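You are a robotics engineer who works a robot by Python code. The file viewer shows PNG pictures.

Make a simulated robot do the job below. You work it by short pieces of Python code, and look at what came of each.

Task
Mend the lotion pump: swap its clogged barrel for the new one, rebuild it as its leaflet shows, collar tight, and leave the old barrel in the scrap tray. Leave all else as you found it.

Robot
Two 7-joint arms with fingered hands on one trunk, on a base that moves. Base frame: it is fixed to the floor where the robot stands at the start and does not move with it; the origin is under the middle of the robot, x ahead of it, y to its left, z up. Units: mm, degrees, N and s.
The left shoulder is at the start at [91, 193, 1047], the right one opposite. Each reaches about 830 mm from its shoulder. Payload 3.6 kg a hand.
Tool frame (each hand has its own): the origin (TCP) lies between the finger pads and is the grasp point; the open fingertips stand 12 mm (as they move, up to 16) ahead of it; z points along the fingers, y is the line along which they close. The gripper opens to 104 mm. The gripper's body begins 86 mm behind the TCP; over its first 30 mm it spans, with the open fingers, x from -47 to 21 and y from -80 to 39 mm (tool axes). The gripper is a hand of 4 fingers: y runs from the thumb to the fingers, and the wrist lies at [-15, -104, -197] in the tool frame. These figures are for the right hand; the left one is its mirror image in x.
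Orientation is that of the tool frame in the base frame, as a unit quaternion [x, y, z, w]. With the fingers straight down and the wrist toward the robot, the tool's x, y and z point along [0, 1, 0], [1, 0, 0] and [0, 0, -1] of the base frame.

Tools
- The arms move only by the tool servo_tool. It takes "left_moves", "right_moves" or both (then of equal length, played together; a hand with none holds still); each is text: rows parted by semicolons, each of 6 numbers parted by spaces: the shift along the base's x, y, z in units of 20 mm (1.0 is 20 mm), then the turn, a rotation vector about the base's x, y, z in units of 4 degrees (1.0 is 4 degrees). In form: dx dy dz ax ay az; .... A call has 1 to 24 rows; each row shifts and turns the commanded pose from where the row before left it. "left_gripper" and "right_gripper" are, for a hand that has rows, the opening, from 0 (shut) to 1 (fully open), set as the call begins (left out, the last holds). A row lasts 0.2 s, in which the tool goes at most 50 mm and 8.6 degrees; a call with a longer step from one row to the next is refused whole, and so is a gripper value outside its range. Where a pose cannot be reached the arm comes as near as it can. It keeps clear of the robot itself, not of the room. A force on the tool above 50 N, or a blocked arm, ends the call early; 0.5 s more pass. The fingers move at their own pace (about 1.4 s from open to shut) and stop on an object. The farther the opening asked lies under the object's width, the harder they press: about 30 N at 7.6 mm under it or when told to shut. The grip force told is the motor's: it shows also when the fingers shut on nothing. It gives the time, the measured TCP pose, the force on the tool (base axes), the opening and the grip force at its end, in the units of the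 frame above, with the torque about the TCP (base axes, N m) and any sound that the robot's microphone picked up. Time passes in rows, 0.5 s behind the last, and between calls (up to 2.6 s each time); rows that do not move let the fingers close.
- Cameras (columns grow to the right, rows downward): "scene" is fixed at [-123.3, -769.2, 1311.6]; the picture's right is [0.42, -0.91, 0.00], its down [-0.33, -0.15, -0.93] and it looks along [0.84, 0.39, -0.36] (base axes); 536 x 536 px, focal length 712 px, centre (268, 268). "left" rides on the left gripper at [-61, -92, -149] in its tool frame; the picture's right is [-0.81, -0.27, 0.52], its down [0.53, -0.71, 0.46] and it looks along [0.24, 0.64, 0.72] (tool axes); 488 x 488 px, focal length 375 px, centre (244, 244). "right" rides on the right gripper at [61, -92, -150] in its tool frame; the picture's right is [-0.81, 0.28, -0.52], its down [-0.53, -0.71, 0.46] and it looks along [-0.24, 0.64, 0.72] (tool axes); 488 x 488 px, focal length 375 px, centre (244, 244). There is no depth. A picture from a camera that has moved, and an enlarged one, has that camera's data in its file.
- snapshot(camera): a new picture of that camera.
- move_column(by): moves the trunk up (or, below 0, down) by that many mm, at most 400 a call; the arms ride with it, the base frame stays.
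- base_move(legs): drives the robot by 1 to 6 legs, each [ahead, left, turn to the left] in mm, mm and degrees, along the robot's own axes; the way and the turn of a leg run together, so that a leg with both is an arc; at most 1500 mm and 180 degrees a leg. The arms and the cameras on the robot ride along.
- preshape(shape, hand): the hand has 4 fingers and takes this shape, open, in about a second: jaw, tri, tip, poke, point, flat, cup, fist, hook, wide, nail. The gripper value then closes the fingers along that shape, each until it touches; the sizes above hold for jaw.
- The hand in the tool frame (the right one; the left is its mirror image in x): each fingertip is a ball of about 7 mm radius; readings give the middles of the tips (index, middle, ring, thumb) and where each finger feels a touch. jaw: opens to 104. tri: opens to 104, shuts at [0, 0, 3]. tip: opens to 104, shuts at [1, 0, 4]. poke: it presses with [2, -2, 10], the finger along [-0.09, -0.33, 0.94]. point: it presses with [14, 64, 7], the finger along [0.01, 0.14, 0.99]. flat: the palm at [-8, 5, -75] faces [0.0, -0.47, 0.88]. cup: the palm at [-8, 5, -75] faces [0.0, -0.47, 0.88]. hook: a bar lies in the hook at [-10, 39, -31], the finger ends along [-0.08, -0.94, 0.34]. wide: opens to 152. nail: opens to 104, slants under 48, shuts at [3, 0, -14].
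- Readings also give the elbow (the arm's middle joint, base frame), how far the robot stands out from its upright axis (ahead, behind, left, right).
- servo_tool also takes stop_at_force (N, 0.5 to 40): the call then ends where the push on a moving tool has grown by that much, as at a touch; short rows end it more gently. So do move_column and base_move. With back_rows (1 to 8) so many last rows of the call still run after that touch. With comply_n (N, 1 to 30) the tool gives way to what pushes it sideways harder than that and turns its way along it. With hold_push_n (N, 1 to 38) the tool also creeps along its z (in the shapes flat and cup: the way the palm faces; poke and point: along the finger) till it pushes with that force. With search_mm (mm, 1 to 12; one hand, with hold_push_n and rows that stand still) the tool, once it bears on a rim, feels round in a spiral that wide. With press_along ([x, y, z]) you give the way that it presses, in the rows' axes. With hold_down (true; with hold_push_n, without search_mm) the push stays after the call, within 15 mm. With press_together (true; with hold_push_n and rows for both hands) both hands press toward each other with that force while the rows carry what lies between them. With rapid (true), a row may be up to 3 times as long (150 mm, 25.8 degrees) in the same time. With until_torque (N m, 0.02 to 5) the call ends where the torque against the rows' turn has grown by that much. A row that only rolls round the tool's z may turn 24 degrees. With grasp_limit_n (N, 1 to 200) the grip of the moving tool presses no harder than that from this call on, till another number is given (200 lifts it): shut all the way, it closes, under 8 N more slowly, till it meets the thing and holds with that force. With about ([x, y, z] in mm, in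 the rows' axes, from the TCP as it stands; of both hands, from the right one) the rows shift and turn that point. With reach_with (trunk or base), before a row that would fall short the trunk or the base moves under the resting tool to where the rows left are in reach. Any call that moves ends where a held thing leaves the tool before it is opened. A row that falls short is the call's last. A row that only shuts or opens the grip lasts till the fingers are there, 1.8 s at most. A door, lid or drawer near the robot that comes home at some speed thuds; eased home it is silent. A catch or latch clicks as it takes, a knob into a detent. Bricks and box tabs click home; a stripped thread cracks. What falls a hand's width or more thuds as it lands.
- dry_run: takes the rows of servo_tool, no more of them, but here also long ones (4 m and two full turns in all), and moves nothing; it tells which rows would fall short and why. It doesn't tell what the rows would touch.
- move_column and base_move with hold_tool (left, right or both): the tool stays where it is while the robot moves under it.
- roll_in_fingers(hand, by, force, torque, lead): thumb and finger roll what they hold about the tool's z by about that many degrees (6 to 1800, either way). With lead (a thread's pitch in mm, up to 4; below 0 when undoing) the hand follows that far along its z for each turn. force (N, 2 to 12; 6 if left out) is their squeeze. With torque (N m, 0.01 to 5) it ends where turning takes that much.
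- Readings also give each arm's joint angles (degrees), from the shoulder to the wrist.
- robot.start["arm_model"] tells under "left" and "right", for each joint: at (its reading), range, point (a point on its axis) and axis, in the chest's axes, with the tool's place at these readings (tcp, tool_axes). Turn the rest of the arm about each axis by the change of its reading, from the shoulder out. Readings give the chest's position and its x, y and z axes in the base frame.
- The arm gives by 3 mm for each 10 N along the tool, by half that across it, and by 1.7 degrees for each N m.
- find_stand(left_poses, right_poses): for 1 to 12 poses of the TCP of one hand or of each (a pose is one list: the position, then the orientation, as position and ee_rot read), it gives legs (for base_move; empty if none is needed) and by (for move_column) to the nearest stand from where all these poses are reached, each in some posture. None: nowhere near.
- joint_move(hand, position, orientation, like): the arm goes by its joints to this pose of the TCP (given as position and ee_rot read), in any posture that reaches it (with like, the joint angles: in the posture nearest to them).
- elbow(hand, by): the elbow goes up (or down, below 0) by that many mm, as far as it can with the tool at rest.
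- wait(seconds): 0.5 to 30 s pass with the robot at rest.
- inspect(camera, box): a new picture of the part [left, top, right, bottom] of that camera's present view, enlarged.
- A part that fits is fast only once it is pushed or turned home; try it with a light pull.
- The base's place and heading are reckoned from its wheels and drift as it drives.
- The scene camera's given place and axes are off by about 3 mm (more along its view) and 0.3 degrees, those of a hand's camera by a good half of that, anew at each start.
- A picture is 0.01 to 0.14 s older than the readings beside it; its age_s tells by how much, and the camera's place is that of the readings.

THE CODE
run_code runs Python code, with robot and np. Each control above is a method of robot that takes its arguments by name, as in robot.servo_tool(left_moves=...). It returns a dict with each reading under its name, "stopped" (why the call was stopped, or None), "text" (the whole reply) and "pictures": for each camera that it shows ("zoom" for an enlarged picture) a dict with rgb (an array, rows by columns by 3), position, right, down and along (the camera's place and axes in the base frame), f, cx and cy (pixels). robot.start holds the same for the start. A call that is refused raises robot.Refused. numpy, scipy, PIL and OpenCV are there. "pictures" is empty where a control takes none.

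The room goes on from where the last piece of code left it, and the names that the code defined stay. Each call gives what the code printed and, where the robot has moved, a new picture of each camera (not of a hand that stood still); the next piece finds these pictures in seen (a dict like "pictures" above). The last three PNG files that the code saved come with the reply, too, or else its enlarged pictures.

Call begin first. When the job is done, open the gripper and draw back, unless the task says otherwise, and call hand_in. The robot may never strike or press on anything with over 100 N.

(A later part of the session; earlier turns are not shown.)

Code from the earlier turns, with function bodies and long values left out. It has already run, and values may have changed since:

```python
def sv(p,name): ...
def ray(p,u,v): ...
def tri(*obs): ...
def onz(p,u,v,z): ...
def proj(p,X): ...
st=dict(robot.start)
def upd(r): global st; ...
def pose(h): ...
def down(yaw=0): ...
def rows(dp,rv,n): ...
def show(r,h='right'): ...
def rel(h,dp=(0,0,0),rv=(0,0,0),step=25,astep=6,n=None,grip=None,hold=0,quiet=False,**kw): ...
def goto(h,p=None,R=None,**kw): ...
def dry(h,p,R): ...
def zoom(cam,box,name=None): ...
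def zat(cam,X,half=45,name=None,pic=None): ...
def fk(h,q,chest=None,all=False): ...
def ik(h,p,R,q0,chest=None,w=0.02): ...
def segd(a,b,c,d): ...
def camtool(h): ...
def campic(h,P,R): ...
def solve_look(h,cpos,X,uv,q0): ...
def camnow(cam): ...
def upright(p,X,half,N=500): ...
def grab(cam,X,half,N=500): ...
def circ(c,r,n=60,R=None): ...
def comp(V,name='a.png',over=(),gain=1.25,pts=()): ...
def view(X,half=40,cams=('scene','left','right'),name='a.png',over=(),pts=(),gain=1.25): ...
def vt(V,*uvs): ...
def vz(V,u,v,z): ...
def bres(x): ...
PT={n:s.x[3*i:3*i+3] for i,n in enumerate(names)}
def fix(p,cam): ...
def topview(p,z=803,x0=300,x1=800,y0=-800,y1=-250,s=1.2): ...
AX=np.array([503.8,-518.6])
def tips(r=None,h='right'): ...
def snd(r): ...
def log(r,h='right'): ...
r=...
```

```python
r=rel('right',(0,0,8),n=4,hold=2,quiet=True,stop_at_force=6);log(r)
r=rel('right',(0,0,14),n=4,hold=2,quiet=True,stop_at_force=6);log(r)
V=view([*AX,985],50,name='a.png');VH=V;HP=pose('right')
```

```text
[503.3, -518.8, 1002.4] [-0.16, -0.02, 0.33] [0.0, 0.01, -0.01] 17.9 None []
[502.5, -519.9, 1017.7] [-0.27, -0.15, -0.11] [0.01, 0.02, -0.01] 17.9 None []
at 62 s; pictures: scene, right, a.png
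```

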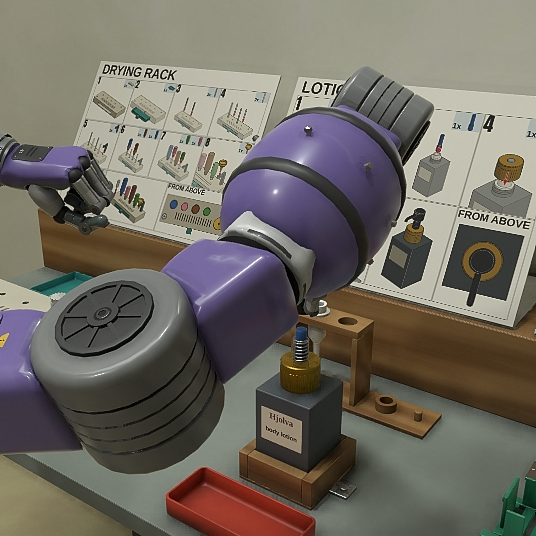

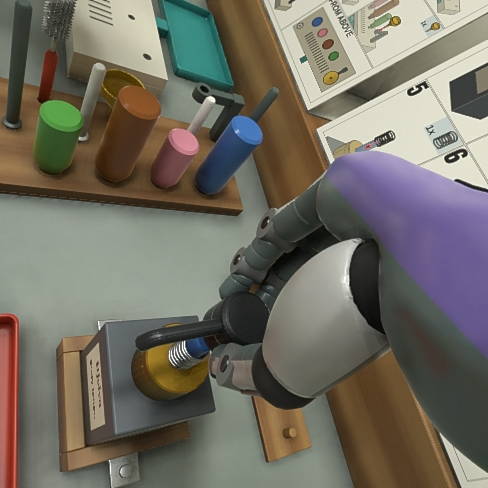

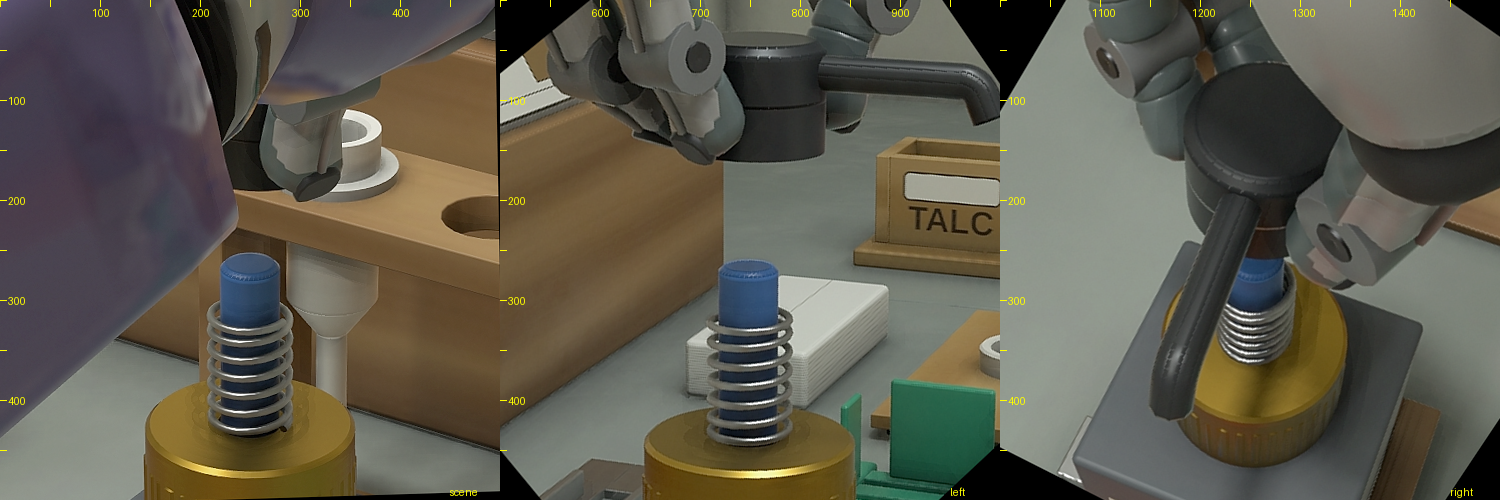

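```python
print('stem top',vt(VH,(250,264),(748.5,267)))
r=goto('right',(520,-600,1030),down(20))
r=goto('right',(540,-665,1000),down(0))
dry('right',(540,-665,818),down(0))
r=goto('right',(540,-665,850),down(0),step=15,stop_at_force=8,hold=2);print(r['right_joint angles'],r['right_elbow'])
```

```text
stem top (array([ 504.12, -518.44,  981.6 ]), [0.1, 0.1])
right t 63.5 p [ 520.6 -601.4 1032.3] rv [ 0.    0.16 20.2 ] F [-0.4, 0.6, 0.4] T [-0.03, -0.02, -0.03] open 17.6 gf 15.6 stop None
right t 64.8 p [ 539.2 -662.5  999. ] rv [-0.08 -0.08 -0.16] F [-0.4, -0.3, 0.5] T [-0.03, -0.01, 0.01] open 17.4 gf 14.8 stop None
every row is in reach
right fingertips at the last pose, as now bent (base frame): [[555.0, -657.0, 813.0], [556.0, -674.0, 813.0], [537.0, -690.0, 883.0], [521.0, -664.0, 814.0]]
right t 71.5 p [ 542.5 -664.3  849.2] rv [-0.08 -0.08  0.  ] F [-0.2, 1.2, -0.9] T [-0.02, -0.01, -0.03] open 17.4 gf 14.6 stop None
[-23.0, 99.0, 51.0, 60.7, 114.9, -51.6, -29.0] [182.2, -542.8, 1067.5]
at 72 s; pictures: scene, right
```

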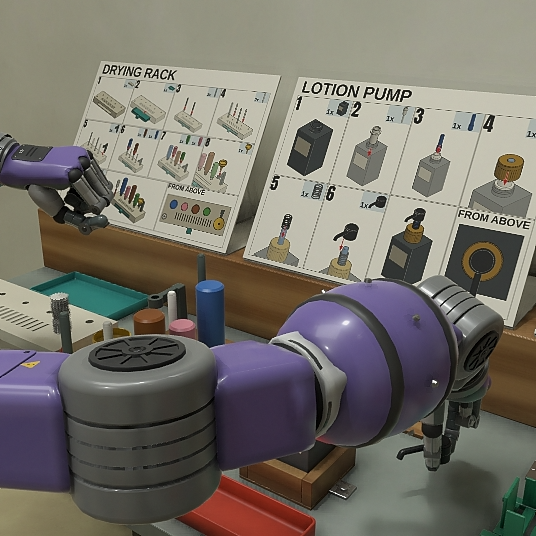

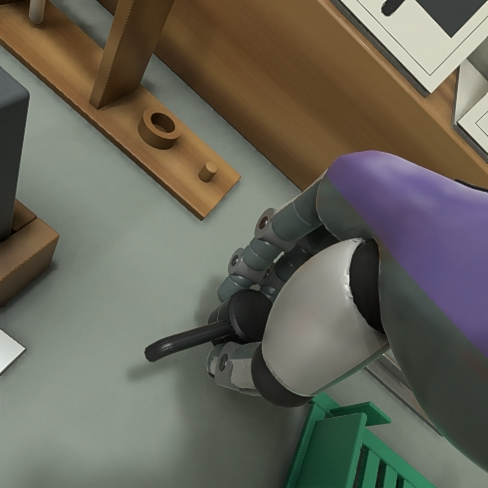

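```python
r=rel('right',(-1,0,-22),step=6,stop_at_force=3,quiet=True,hold=2);log(r)
r=rel('right',(0,0,-14),step=1,stop_at_force=2,quiet=True);log(r)
r=upd(robot.wait(seconds=0.6));log(r);print(r['right_touch'])
V=view([541,-665,815],45,name='a.png',cams=('scene','right'))
```

```text
[540.1, -666.0, 827.2] [-0.33, 0.25, -0.02] [0.03, 0.0, 0.01] 17.4 None []
[539.2, -664.8, 811.9] [1.1, -0.5, 0.3] [0.01, 0.01, 0.02] 17.9 None []
[539.3, -664.8, 812.0] [-0.03, -0.12, -0.02] [0.0, -0.01, -0.01] 17.9 None []
[[6.5, 10.8, 4.0], [-5.6, 11.4, 3.5], None, [1.2, -14.0, 2.1]]
at 77 s; pictures: scene, right, a.png
```

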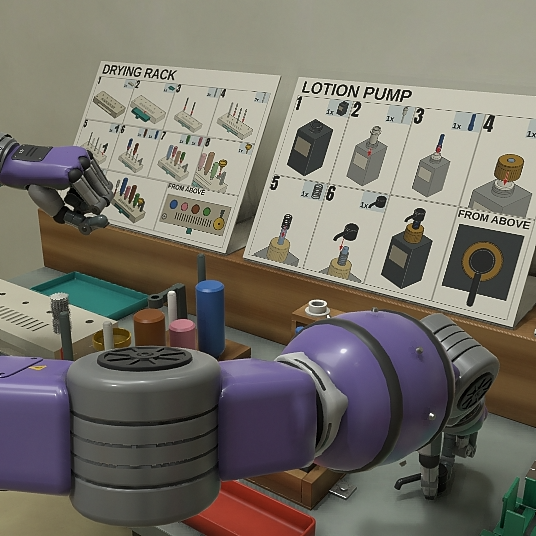

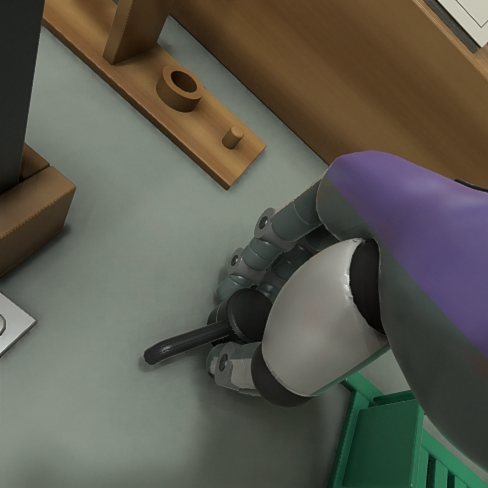

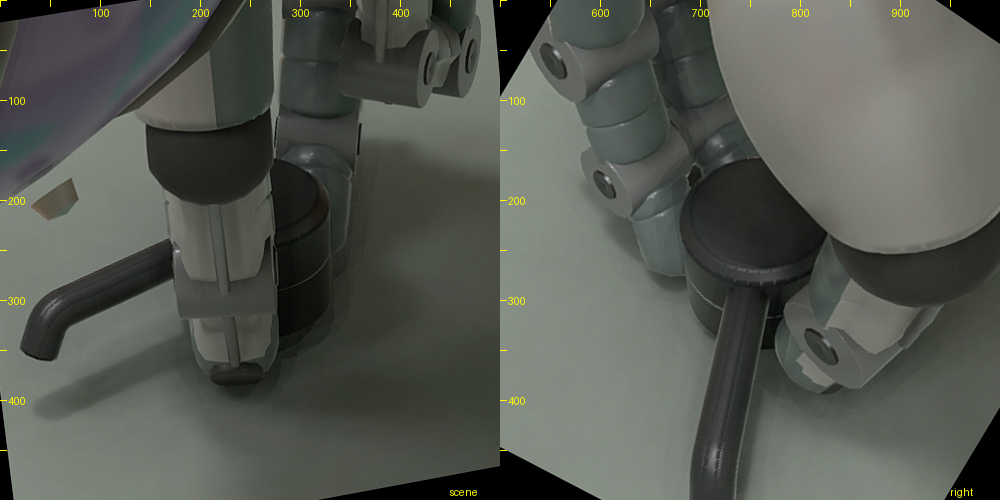

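```python
for i in range(6):
    r=rel('right',(0,0,-1),n=1,hold=3,quiet=True);log(r)
    if r['right_mean force'][2]>1.0:break
V=view([541,-665,815],45,name='a.png',cams=('scene','right'))
```

```text
[540.0, -665.1, 812.2] [0.12, 0.09, 1.36] [0.03, 0.03, -0.01] 17.9 None []
at 78 s; pictures: scene, a.png
```

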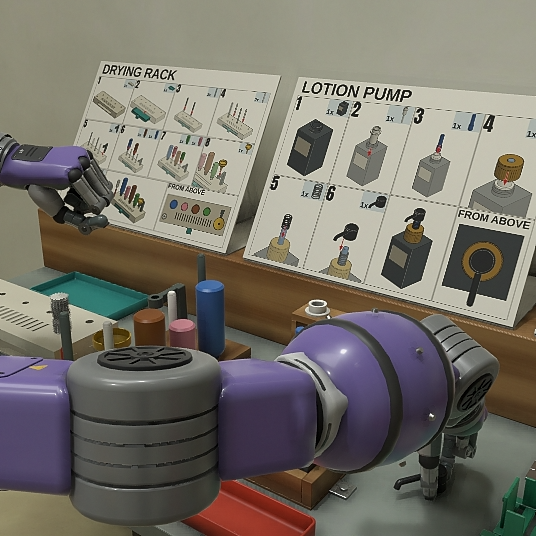

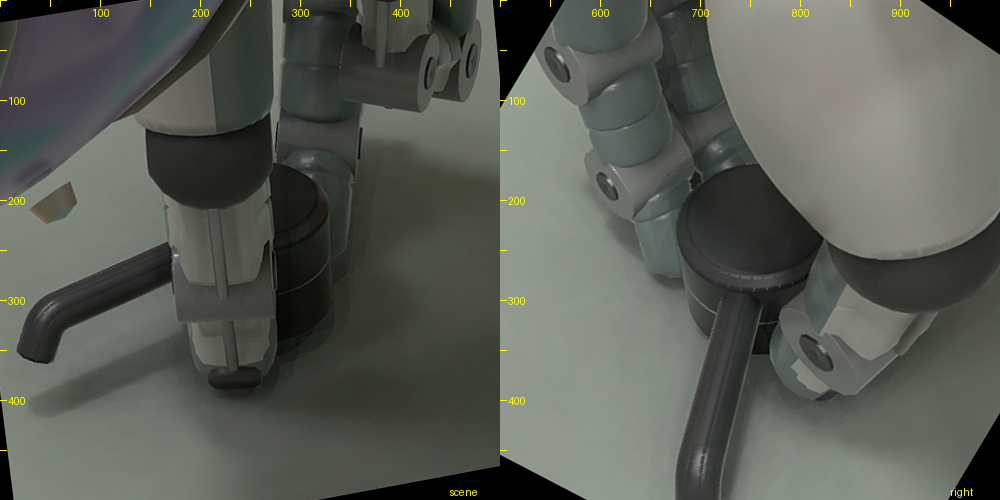

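```python
r=rel('right',(0,0,0.7),n=3,grip=0.45,quiet=True,hold=2);log(r)
r=rel('right',(0,0,50),step=10,quiet=True,hold=1);log(r)
V=view([541,-665,815],50,name='a.png',cams=('scene','right'));VHP=V
r=rel('right',(0,0,160),step=25,quiet=True);log(r)
r=upd(robot.preshape(shape='tri',hand='right'))
r=goto('right',(*AX,1020),down(-10),grip=0.4,hold=1)
```

```text
[539.9, -664.7, 811.9] [-0.17, 0.0, -0.36] [0.0, -0.01, -0.02] 44.5 None []
[539.8, -665.4, 863.2] [-0.1, 0.6, 0.9] [-0.01, 0.03, 0.01] 45.8 None []
[541.8, -664.1, 1023.0] [0.0, -0.6, 0.2] [-0.01, 0.0, -0.03] 45.8 None []
right t 86.1 p [ 502.4 -517.9 1020. ] rv [ 0.    0.16 -9.82] F [-0.3, -0.4, 0.5] T [0.0, 0.01, 0.01] open 41.2 gf 0.1 stop None
at 86 s; pictures: scene, right, a.png
```

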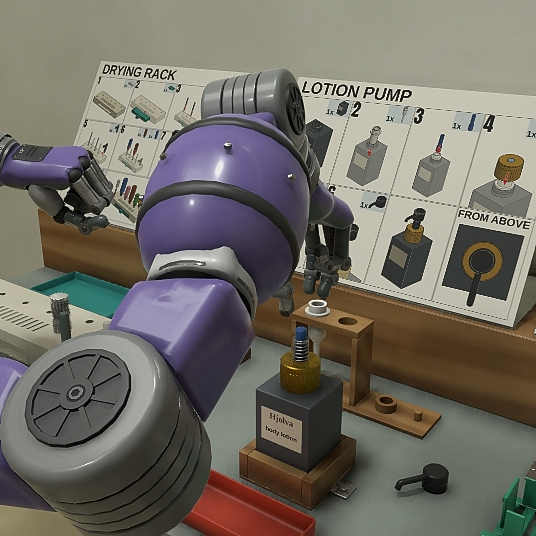

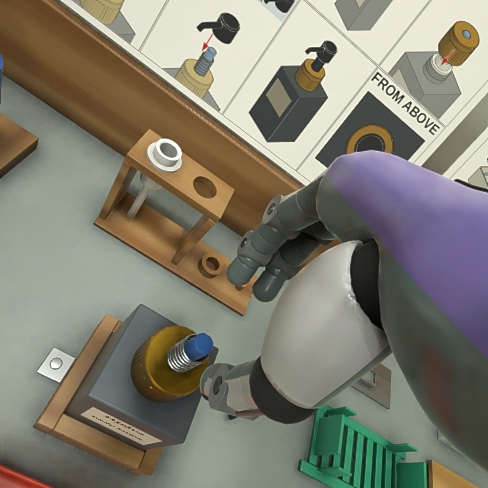

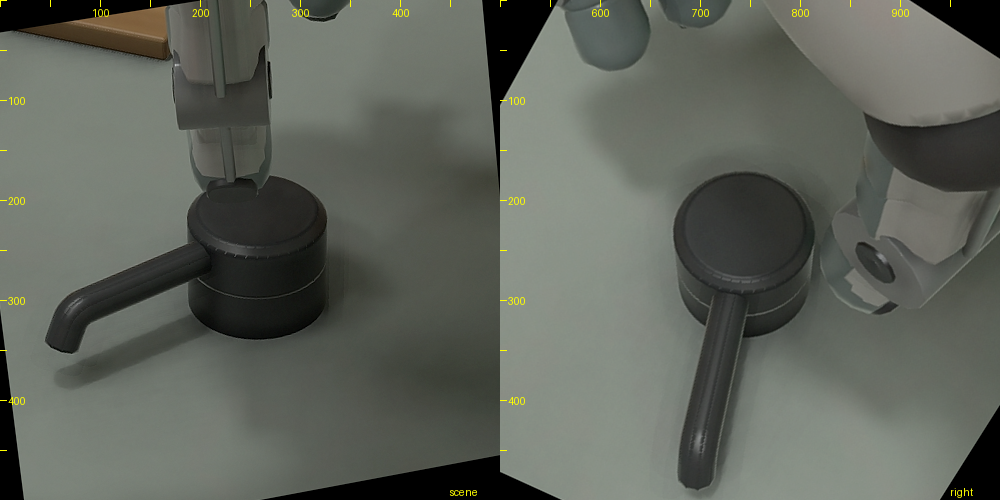

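```python
print('head parked',vt(VHP,(257,210),(744,226)))
def fine(h,p,R=None,tol=0.5,it=3,**kw):
    for i in range(it):
        p0,R0_=pose(h);e=np.array(p,float)-p0
        rv=np.zeros(3) if R is None else (R*R0_.inv()).as_rotvec(degrees=True)
        if np.max(np.abs(e))<tol and np.linalg.norm(rv)<0.4:break
        k=0.8 if np.linalg.norm(e)<3 else 1
        r=rel(h,e*k,rv*k,step=5,hold=2,quiet=True,**kw)
        if r['stopped']:print('STOP',r['stopped']);break
    show(st,h)
r=goto('right',(*AX,985),down(-10),step=10,hold=1,grip=0.33)
fine('right',(*AX,965),down(-10),stop_at_force=4)
r=rel('right',n=5,grip=0.0,grasp_limit_n=5,quiet=True);log(r);print(r['right_touch'],r['right_fingertips'],r['right_gripper_force'])
V=view([*AX,962],35,name='a.png')
```

```text
head parked (array([ 543.05, -665.38,  822.82]), [0.87, 0.87])
right t 87.4 p [ 503.8 -519.2  984.4] rv [ 0.16  0.16 -9.82] F [0.3, 0.6, -0.2] T [-0.01, 0.01, -0.02] open 34.8 gf 0.1 stop None
right t 90.4 p [ 504.4 -518.5  965.2] rv [ 0.49  0.   -9.98] F [-0.1, -0.2, -0.5] T [0.02, 0.03, -0.02] open 34.8 gf 0.1 stop None
[504.4, -518.6, 965.2] [0.11, 0.01, 0.3] [0.0, 0.03, -0.01] 8.1 None []
[[6.2, 5.2, 6.0], [-4.6, 5.0, 4.3], None, [0.3, -10.2, 3.5]] [[8.9, 9.0, 4.3], [-8.1, 9.1, 4.1], [-24.9, -5.3, -62.9], [0.3, -16.4, 3.2]] 5.2
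at 93 s; pictures: scene, right, a.png
```

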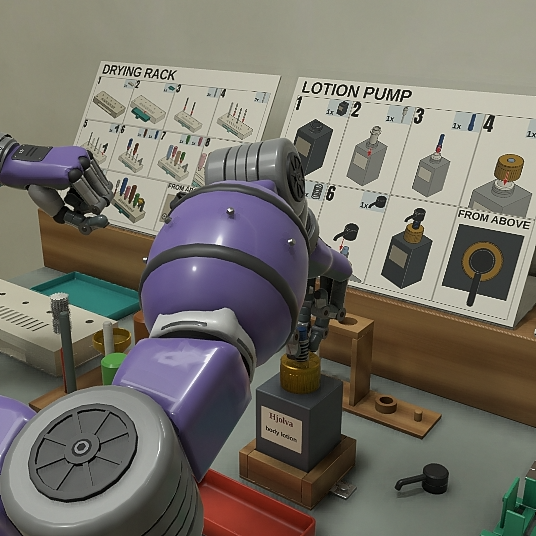

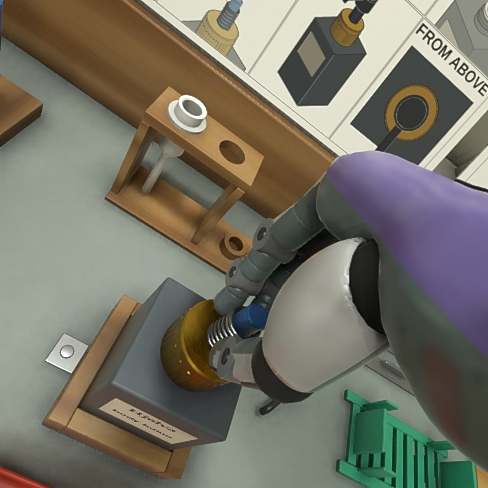

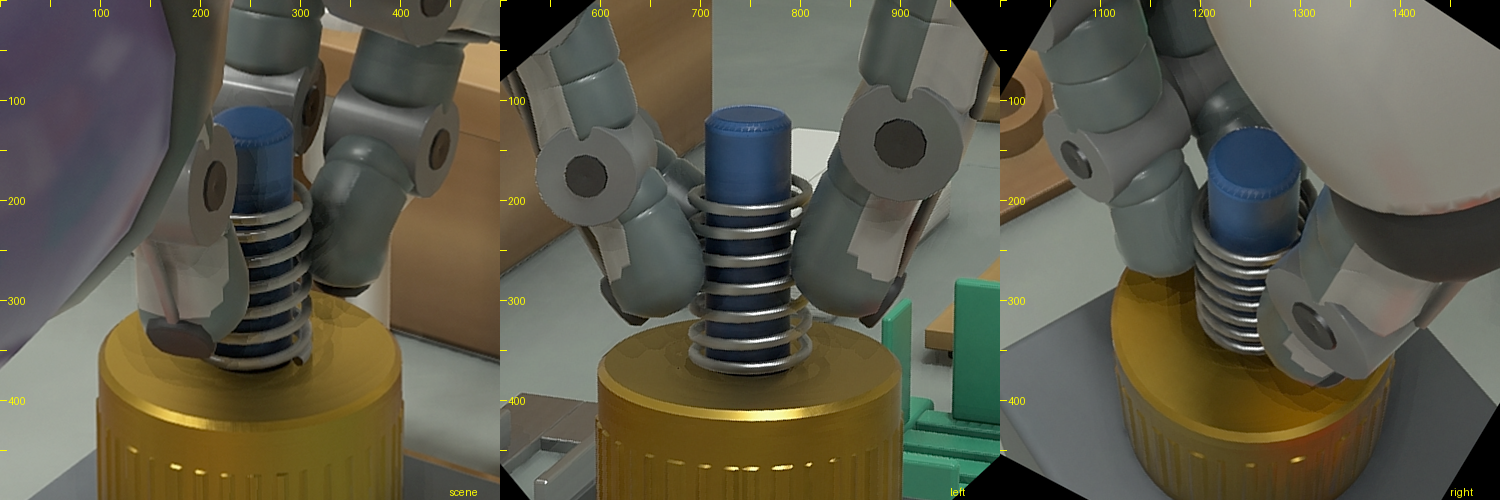

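```python
SPG=pose('right')
r=rel('right',(0,0,10),n=5,hold=2,quiet=True,stop_at_force=3);log(r)
V=view([*AX,970],35,name='b.png')
if not r['stopped']:
    r=rel('right',(0,0,36),n=9,hold=2,quiet=True,stop_at_force=3);log(r)
    V=view([*AX,995],35,name='a.png')
```

```text
[503.6, -518.7, 973.8] [-0.07, 0.43, -0.14] [0.02, 0.01, 0.02] 8.1 None []
[503.7, -517.7, 1010.4] [-0.02, 0.2, -0.6] [0.0, -0.03, -0.01] 8.1 None []
at 97 s; pictures: scene, right, b.png, a.png
```

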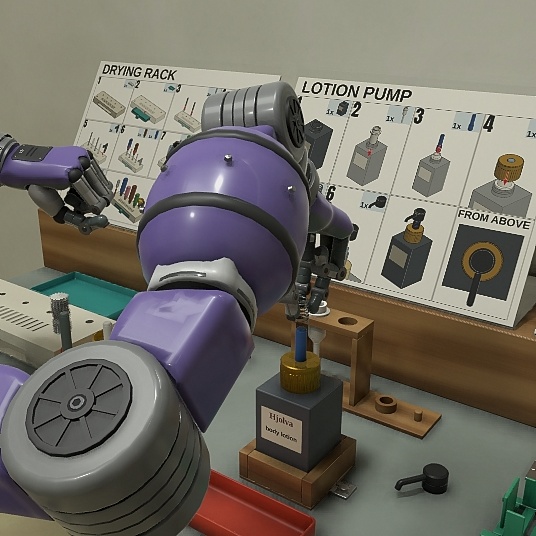

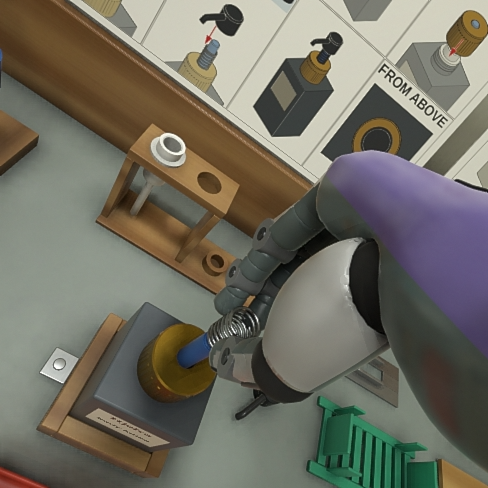

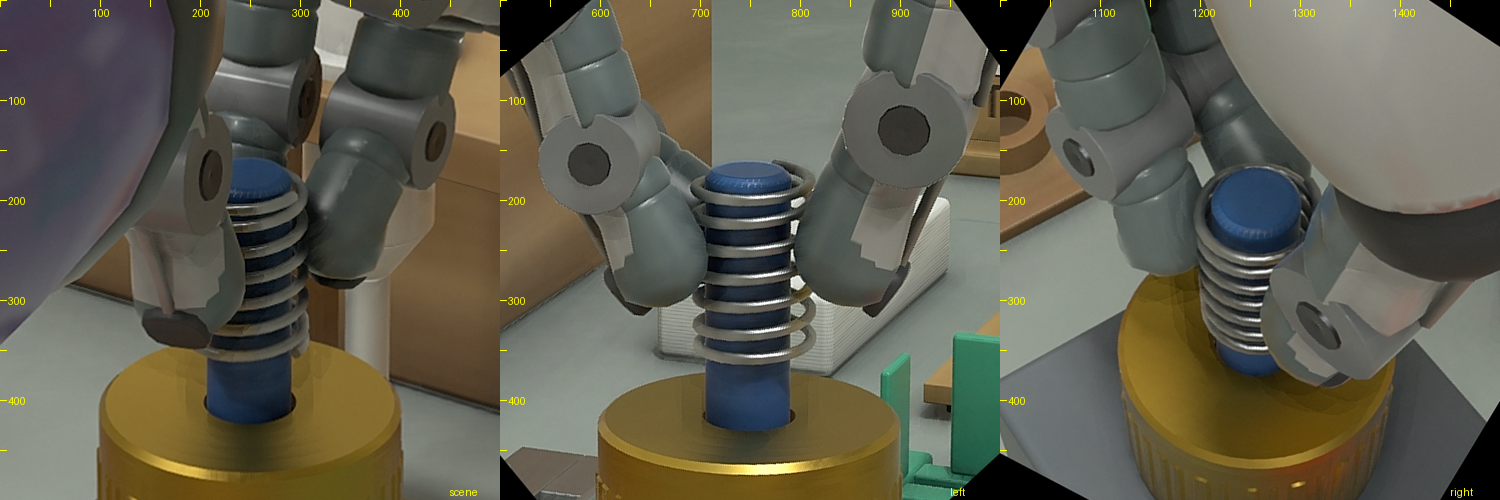

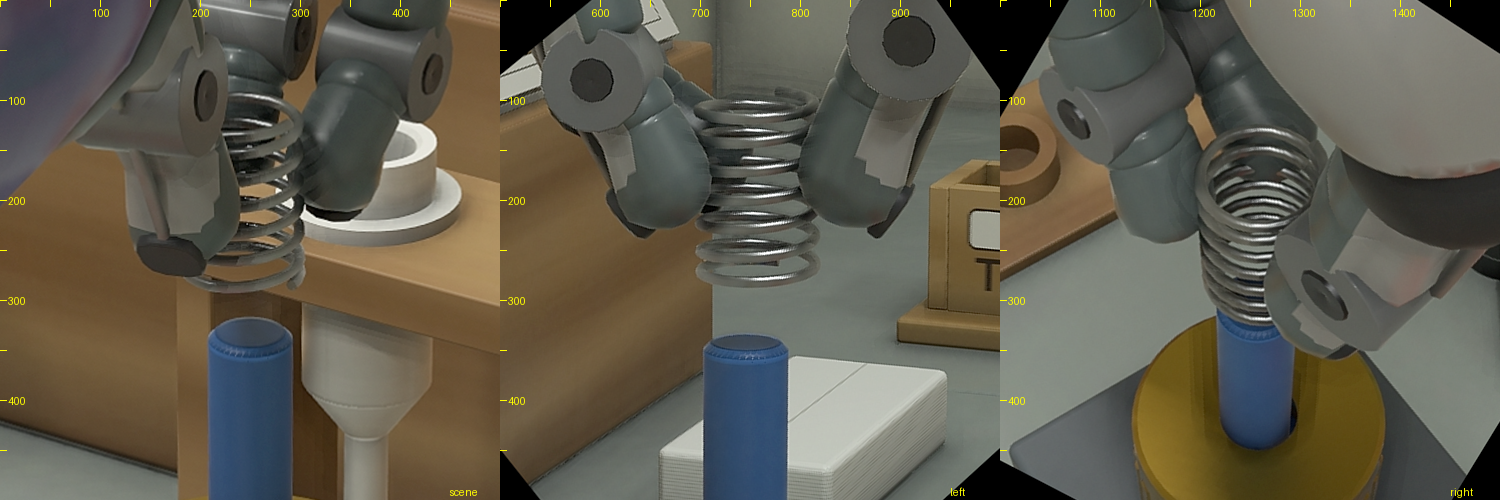

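```python
def totool(X,h='right'):
    p,R=pose(h);return R.inv().apply(np.array(X)-p)
x,e=vt(V,(243,265),(758,273),(1257,275));print(x,e,totool(x));SPB=totool(x)
def clear(X,q=None):
    q=st['right_joint angles'] if q is None else q
    P,M,pts=fk('right',q,all=True);X=np.array(X,float)
    u=(pts[5]-pts[3]);u/=np.linalg.norm(u)
    c=campic('right',P,M)['position']
    return dict(ball=round(np.linalg.norm(X-(pts[5]-105*u))-68),wrist=round(np.linalg.norm(X-pts[5])-50),w2=round(np.linalg.norm(X-pts[6])-45),cam=round(np.linalg.norm(X-c)-30),el=np.round(pts[3]))
for y in (-25,-10,0):
    q,e,el,mg=ik('right',np.array([658.6,-618.9,826]),down(y),np.array(st['right_joint angles']),w=0.002)
    print(y,np.round(q),e,clear([*AX,982],q));dry('right',(658.6,-618.9,826),down(y))
r=goto('right',(560,-590,1030),down(-10))
r=goto('right',(658,-619,960),down(-10));print(r['right_joint angles'],clear([*AX,982]))
```

```text
[ 502.23 -517.79  992.34] [0.87, 0.48, 0.79] [-0.5  -1.41 18.06]
-25 [-27. 131.  15.  51. 138. -30.   5.] 0.000359725766432355 {'ball': 19, 'wrist': 47, 'w2': 74, 'cam': 68, 'el': array([ 311., -469., 1116.])}
every row is in reach
right fingertips at the last pose, as now bent (base frame): [[671.0, -614.0, 821.0], [664.0, -630.0, 822.0], [643.0, -638.0, 890.0], [644.0, -612.0, 823.0]]
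-10 [-32. 130.  19.  42. 160. -36. -28.] 0.00013005792973298785 {'ball': 22, 'wrist': 66, 'w2': 86, 'cam': 50, 'el': array([ 313., -472., 1098.])}
every row is in reach
right fingertips at the last pose, as now bent (base frame): [[669.0, -611.0, 821.0], [666.0, -628.0, 822.0], [649.0, -642.0, 890.0], [643.0, -616.0, 823.0]]
0 [-44. 127.  48.  31. 145. -48. -39.] 0.0015605816090911936 {'ball': 20, 'wrist': 82, 'w2': 97, 'cam': 45, 'el': array([ 314., -476., 1062.])}
every row is in reach
right fingertips at the last pose, as now bent (base frame): [[668.0, -610.0, 821.0], [668.0, -627.0, 822.0], [653.0, -643.0, 890.0], [643.0, -619.0, 823.0]]
right t 98.1 p [ 560.6 -590.4 1030.9] rv [-0.24 -0.08 -9.98] F [0.3, 0.2, 0.0] T [0.02, -0.01, 0.0] open 8.1 gf 4.8 stop None
right t 99.6 p [ 656.6 -620.4  957.9] rv [-0.08  0.08 -9.98] F [-0.5, 0.8, -0.5] T [-0.03, 0.01, -0.02] open 8.1 gf 5.3 stop None
[-28.0, 125.6, 56.5, 35.0, 116.9, -59.8, -15.1] {'ball': 105, 'wrist': 156, 'w2': 140, 'cam': 119, 'el': array([ 300., -479., 1119.])}
at 100 s; pictures: scene, right
```

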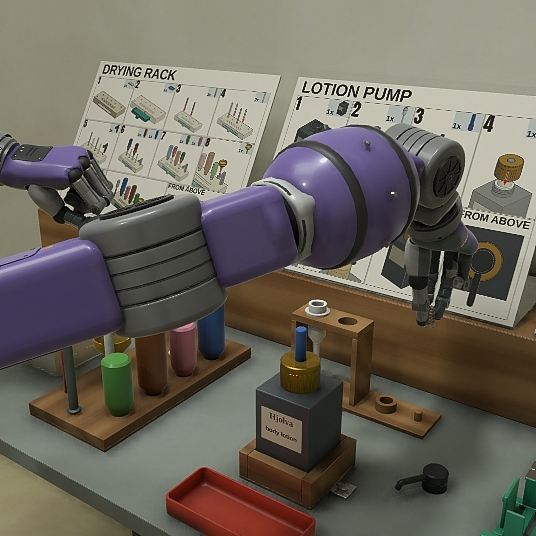

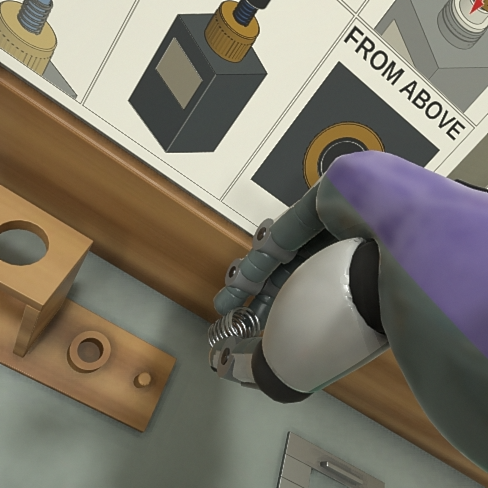

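```python
PEG=PT['peg'].copy()
def tcp_for(X,off,R): return np.array(X,float)-R.apply(off)
R=down(-10)
r=goto('right',tcp_for([PEG[0],PEG[1],845],SPB,R),R,step=12,stop_at_force=5,hold=1);print(r['right_joint angles'],clear([*AX,982]))
V=view([*AX,1000],130,name='a.png',cams=('scene','left'))
V=view([PEG[0],PEG[1],835],40,name='b.png')
```

```text
right t 104.0 p [ 660.7 -617.8  863.1] rv [-0.16  0.   -9.98] F [-0.5, 0.6, 0.3] T [0.04, 0.01, -0.01] open 8.1 gf 5.2 stop None
[-37.4, 121.9, 56.2, 42.1, 118.1, -47.6, -13.1] {'ball': 42, 'wrist': 85, 'w2': 93, 'cam': 58, 'el': array([ 295., -492., 1082.])}
at 104 s; pictures: scene, right, a.png, b.png
```

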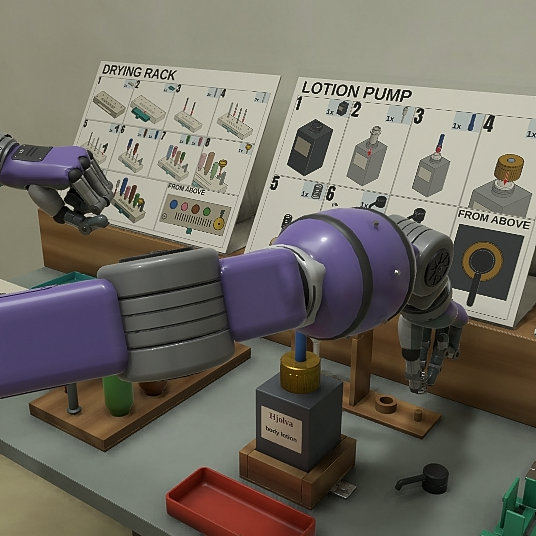

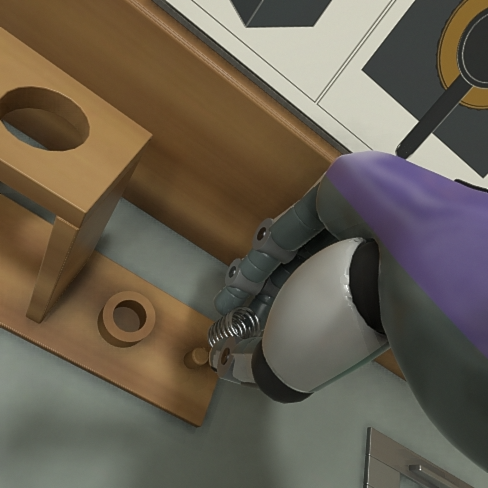

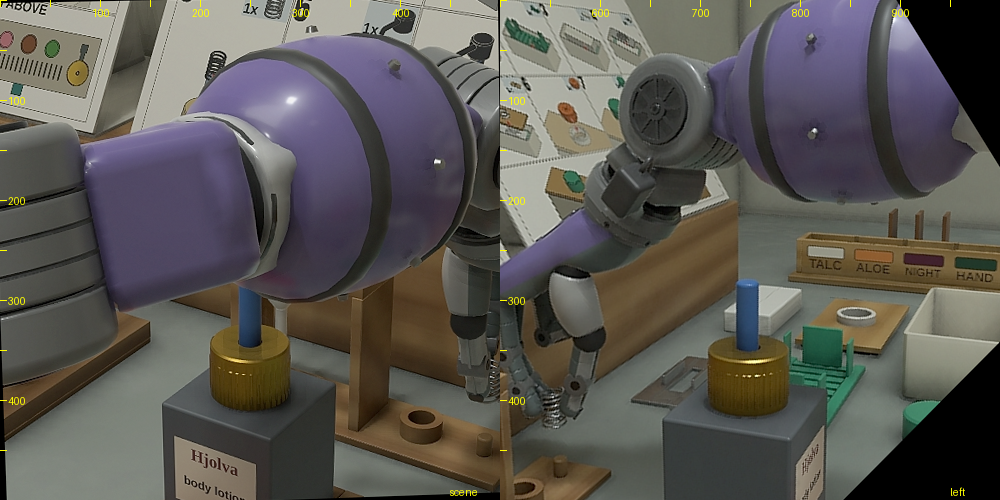

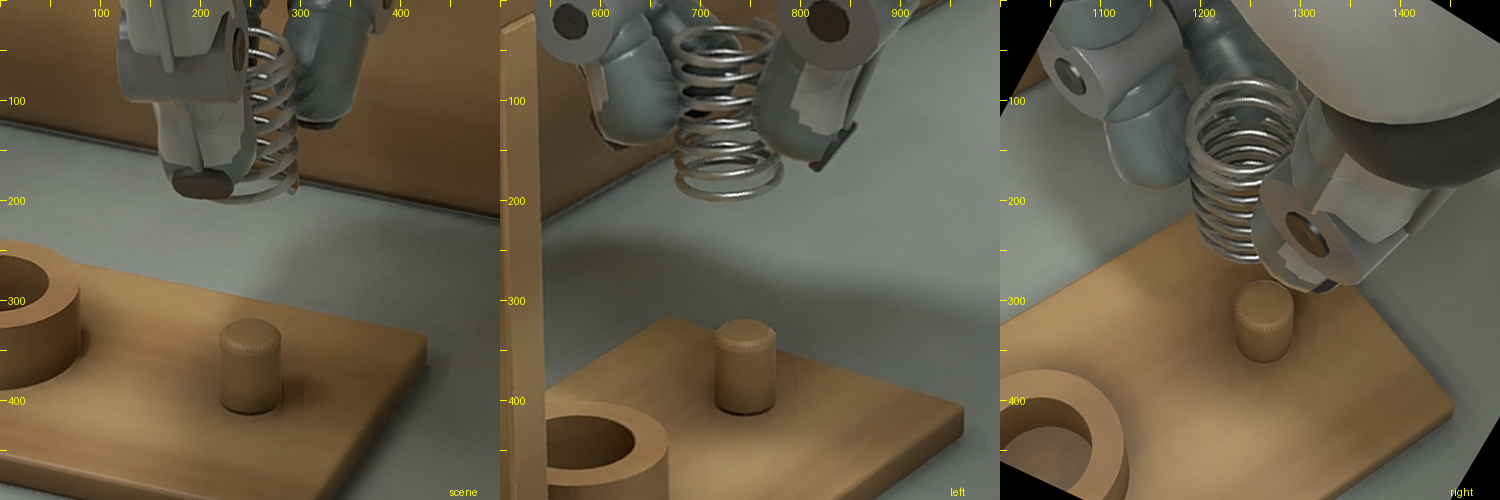

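```python
a,e1=vt(V,(243,178),(729,178),(1243,222));b,e2=vt(V,(250.5,331),(745,331),(1264,303));print(a,e1,b,e2,b-a)
d=b-a
r=rel('right',(d[0],d[1],d[2]+4),step=5,hold=2,stop_at_force=3);print(clear([*AX,982]))
V=view([PEG[0],PEG[1],822],30,name='b.png')
```

```text
[ 659.75 -616.94  847.28] [0.62, 1.72, 1.94] [ 657.75 -619.1   820.25] [0.08, 1.76, 1.81] [ -2.    -2.17 -27.03]
right t 105.5 p [ 658.8 -621.2  840.9] rv [-0.16  0.   -9.98] F [0.1, -0.5, 0.3] T [-0.02, 0.0, -0.03] open 8.1 gf 4.8 stop None
{'ball': 30, 'wrist': 75, 'w2': 89, 'cam': 52, 'el': array([ 295., -493., 1072.])}
at 106 s; pictures: scene, right, b.png
```

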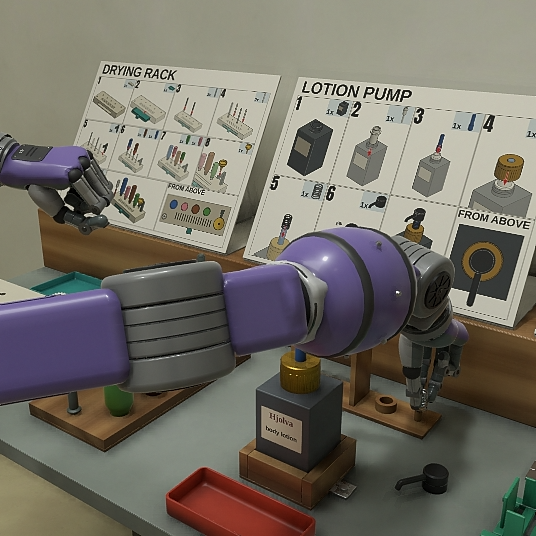

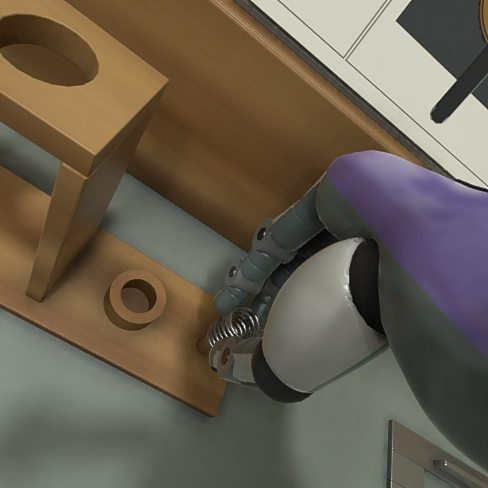

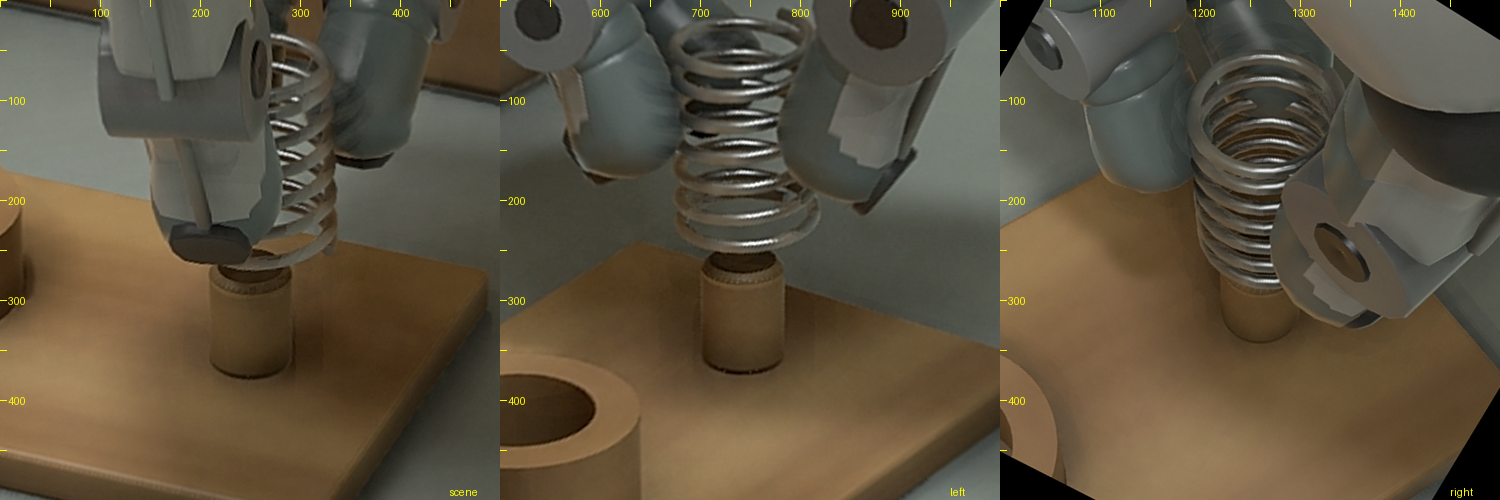

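```python
r=rel('right',(0,1.3,-1),n=2,hold=1,quiet=True);log(r)
r=rel('right',(0,0,-9),step=1.5,hold=2,stop_at_force=1.5,quiet=True);log(r)
if not r['stopped']:
    r=rel('right',(0,0,-6),step=1,hold=2,stop_at_force=1.5,quiet=True);log(r)
print(clear([*AX,982]))
V=view([PEG[0],PEG[1],818],30,name='b.png')
```

```text
[658.6, -619.3, 840.9] [0.1, 1.2, -0.3] [-0.01, 0.04, -0.02] 8.1 None []
[656.8, -617.9, 831.0] [-0.43, -0.06, 0.01] [0.02, -0.01, 0.04] 8.1 None []
[657.9, -617.2, 826.4] [-0.02, -0.3, 0.09] [0.0, -0.02, -0.04] 8.1 None []
{'ball': 21, 'wrist': 66, 'w2': 86, 'cam': 50, 'el': array([ 294., -494., 1067.])}
at 110 s; pictures: scene, right, b.png
```

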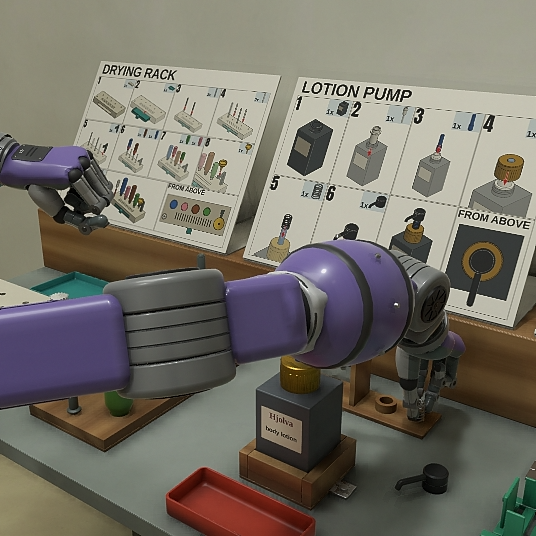

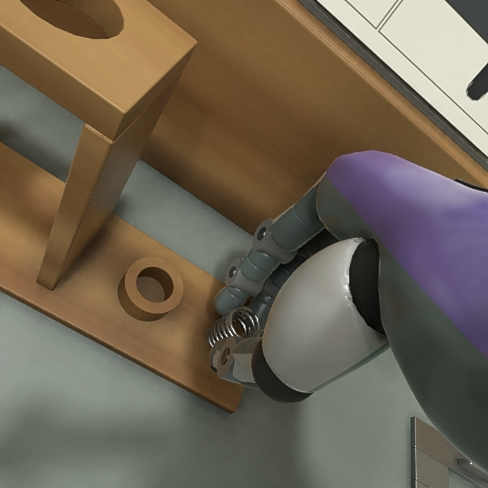

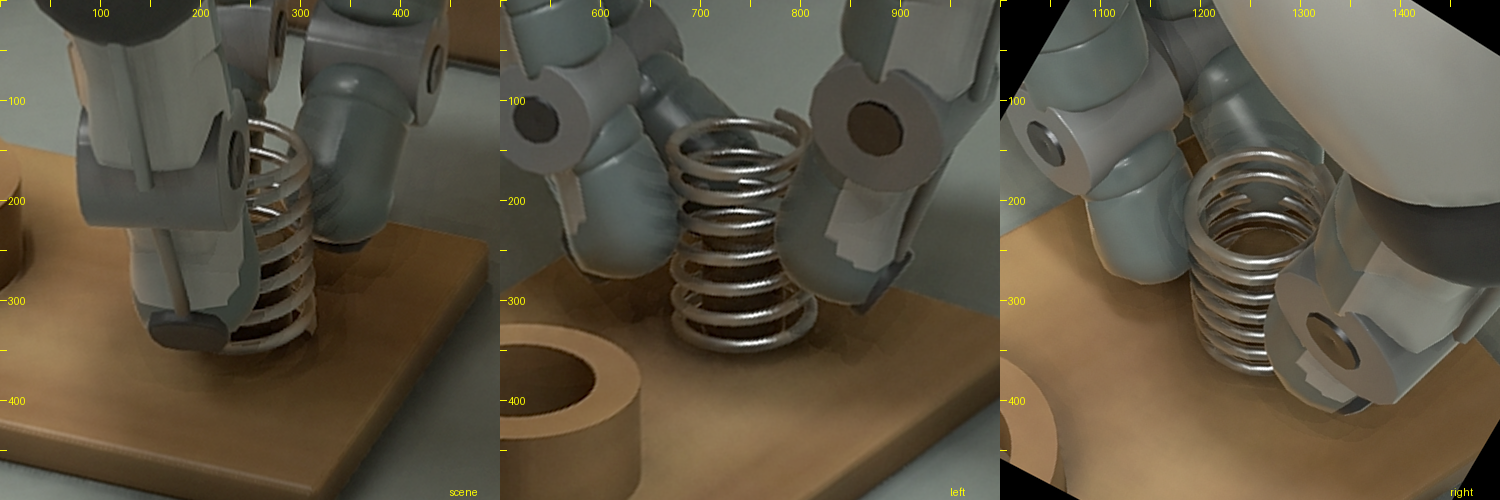

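```python
r=rel('right',(0,0,-1.5),n=2,hold=2,stop_at_force=1.5,quiet=True);log(r)
SPPARK=pose('right')
r=rel('right',n=3,grip=0.28,quiet=True);log(r)
r=rel('right',(0,0,40),step=8,hold=1,quiet=True);log(r)
V=view([PEG[0],PEG[1],822],30,name='b.png')
r=rel('right',(0,0,130),quiet=True);log(r)
r=goto('right',(560,-560,1030),down(-10))
r=goto('right',(*AX,1020),down(-10),grip=0.62,hold=1);print(r['right_joint angles'])
```

```text
[658.9, -617.8, 825.4] [0.3, -0.4, 1.5] [-0.01, -0.02, 0.0] 8.2 stopped in row 3 (right hand): the force on the tool changed by as much as was asked; the commanded pose now lies on the row's line, as far along as the tool got []
[658.9, -617.9, 825.1] [-0.06, -0.03, 0.24] [0.02, 0.01, 0.02] 26.9 None []
[658.5, -619.8, 864.9] [-0.2, 0.9, -0.1] [0.01, 0.04, 0.01] 26.9 None []
[660.8, -617.3, 996.0] [0.9, 0.7, 0.6] [-0.01, 0.02, 0.03] 26.9 None []
right t 117.2 p [ 560.6 -561.4 1031.1] rv [-0.24 -0.08 -9.98] F [-1.0, -0.6, -0.4] T [0.01, 0.0, 0.0] open 26.9 gf 0.1 stop None
right t 118.3 p [ 501.1 -518.7 1019.4] rv [  0.    -0.32 -10.07] F [-0.6, -0.6, 0.2] T [0.03, -0.01, 0.04] open 65.2 gf 0.1 stop None
[16.0, 93.7, 49.0, 99.6, 84.8, -83.5, 21.4]
at 118 s; pictures: scene, right, b.png
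```

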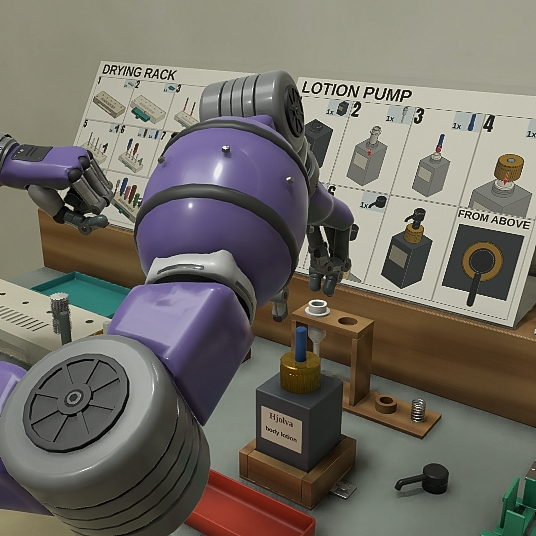

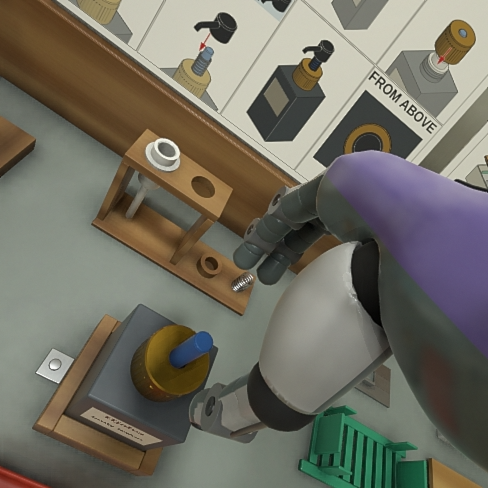

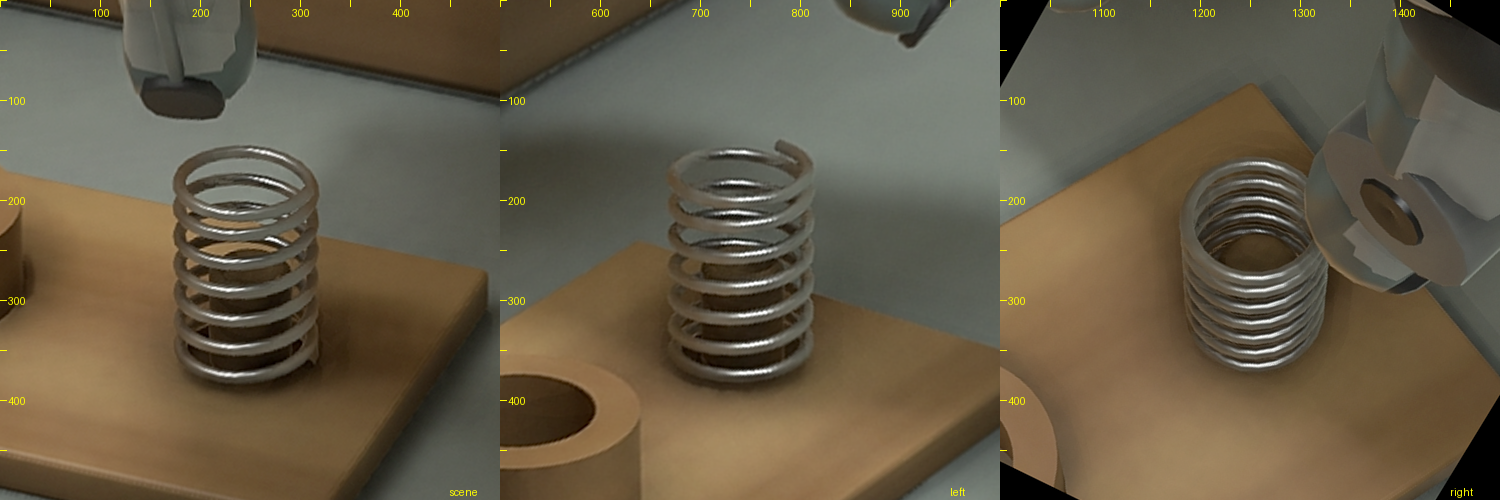

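```python
r=goto('right',(*AX,1000),down(-55),hold=1)
r=goto('right',(*AX,945),down(-55),step=10,stop_at_force=3,hold=1)
fine('right',(*AX,936),down(-55),stop_at_force=3,tol=0.7)
r=rel('right',n=5,grip=0.0,grasp_limit_n=25,quiet=True);log(r);print(r['right_touch'],r['right_fingertips'],r['right_gripper_force'],r['right_joint angles'])
V=view([*AX,940],55,name='a.png')
```

```text
right t 120.2 p [ 503.2 -518.   999.8] rv [  0.42   0.08 -55.2 ] F [1.1, 0.7, 0.9] T [0.0, 0.03, -0.02] open 65.2 gf 0.0 stop None
right t 122.8 p [ 504.1 -516.3  945.5] rv [  0.08   0.42 -54.83] F [-0.1, -0.7, 0.0] T [0.0, 0.02, -0.03] open 65.2 gf 0.1 stop None
right t 125.3 p [ 502.8 -517.8  936.9] rv [ -0.34   0.   -54.98] F [-0.1, 1.5, -0.4] T [-0.01, -0.01, -0.02] open 65.2 gf 0.1 stop None
[503.1, -518.3, 936.5] [0.86, -0.96, 0.04] [0.01, 0.01, 0.03] 31.5 None []
[[7.9, 19.0, 4.3], [-8.1, 18.8, 4.0], None, [1.4, -21.9, 3.7]] [[9.3, 22.8, 4.1], [-9.8, 23.0, 3.7], [-25.1, -6.5, -63.6], [0.4, -27.6, 3.4]] 24.6 [8.1, 99.4, 38.6, 110.8, 64.9, -90.7, 78.9]
at 128 s; pictures: scene, right, a.png
```

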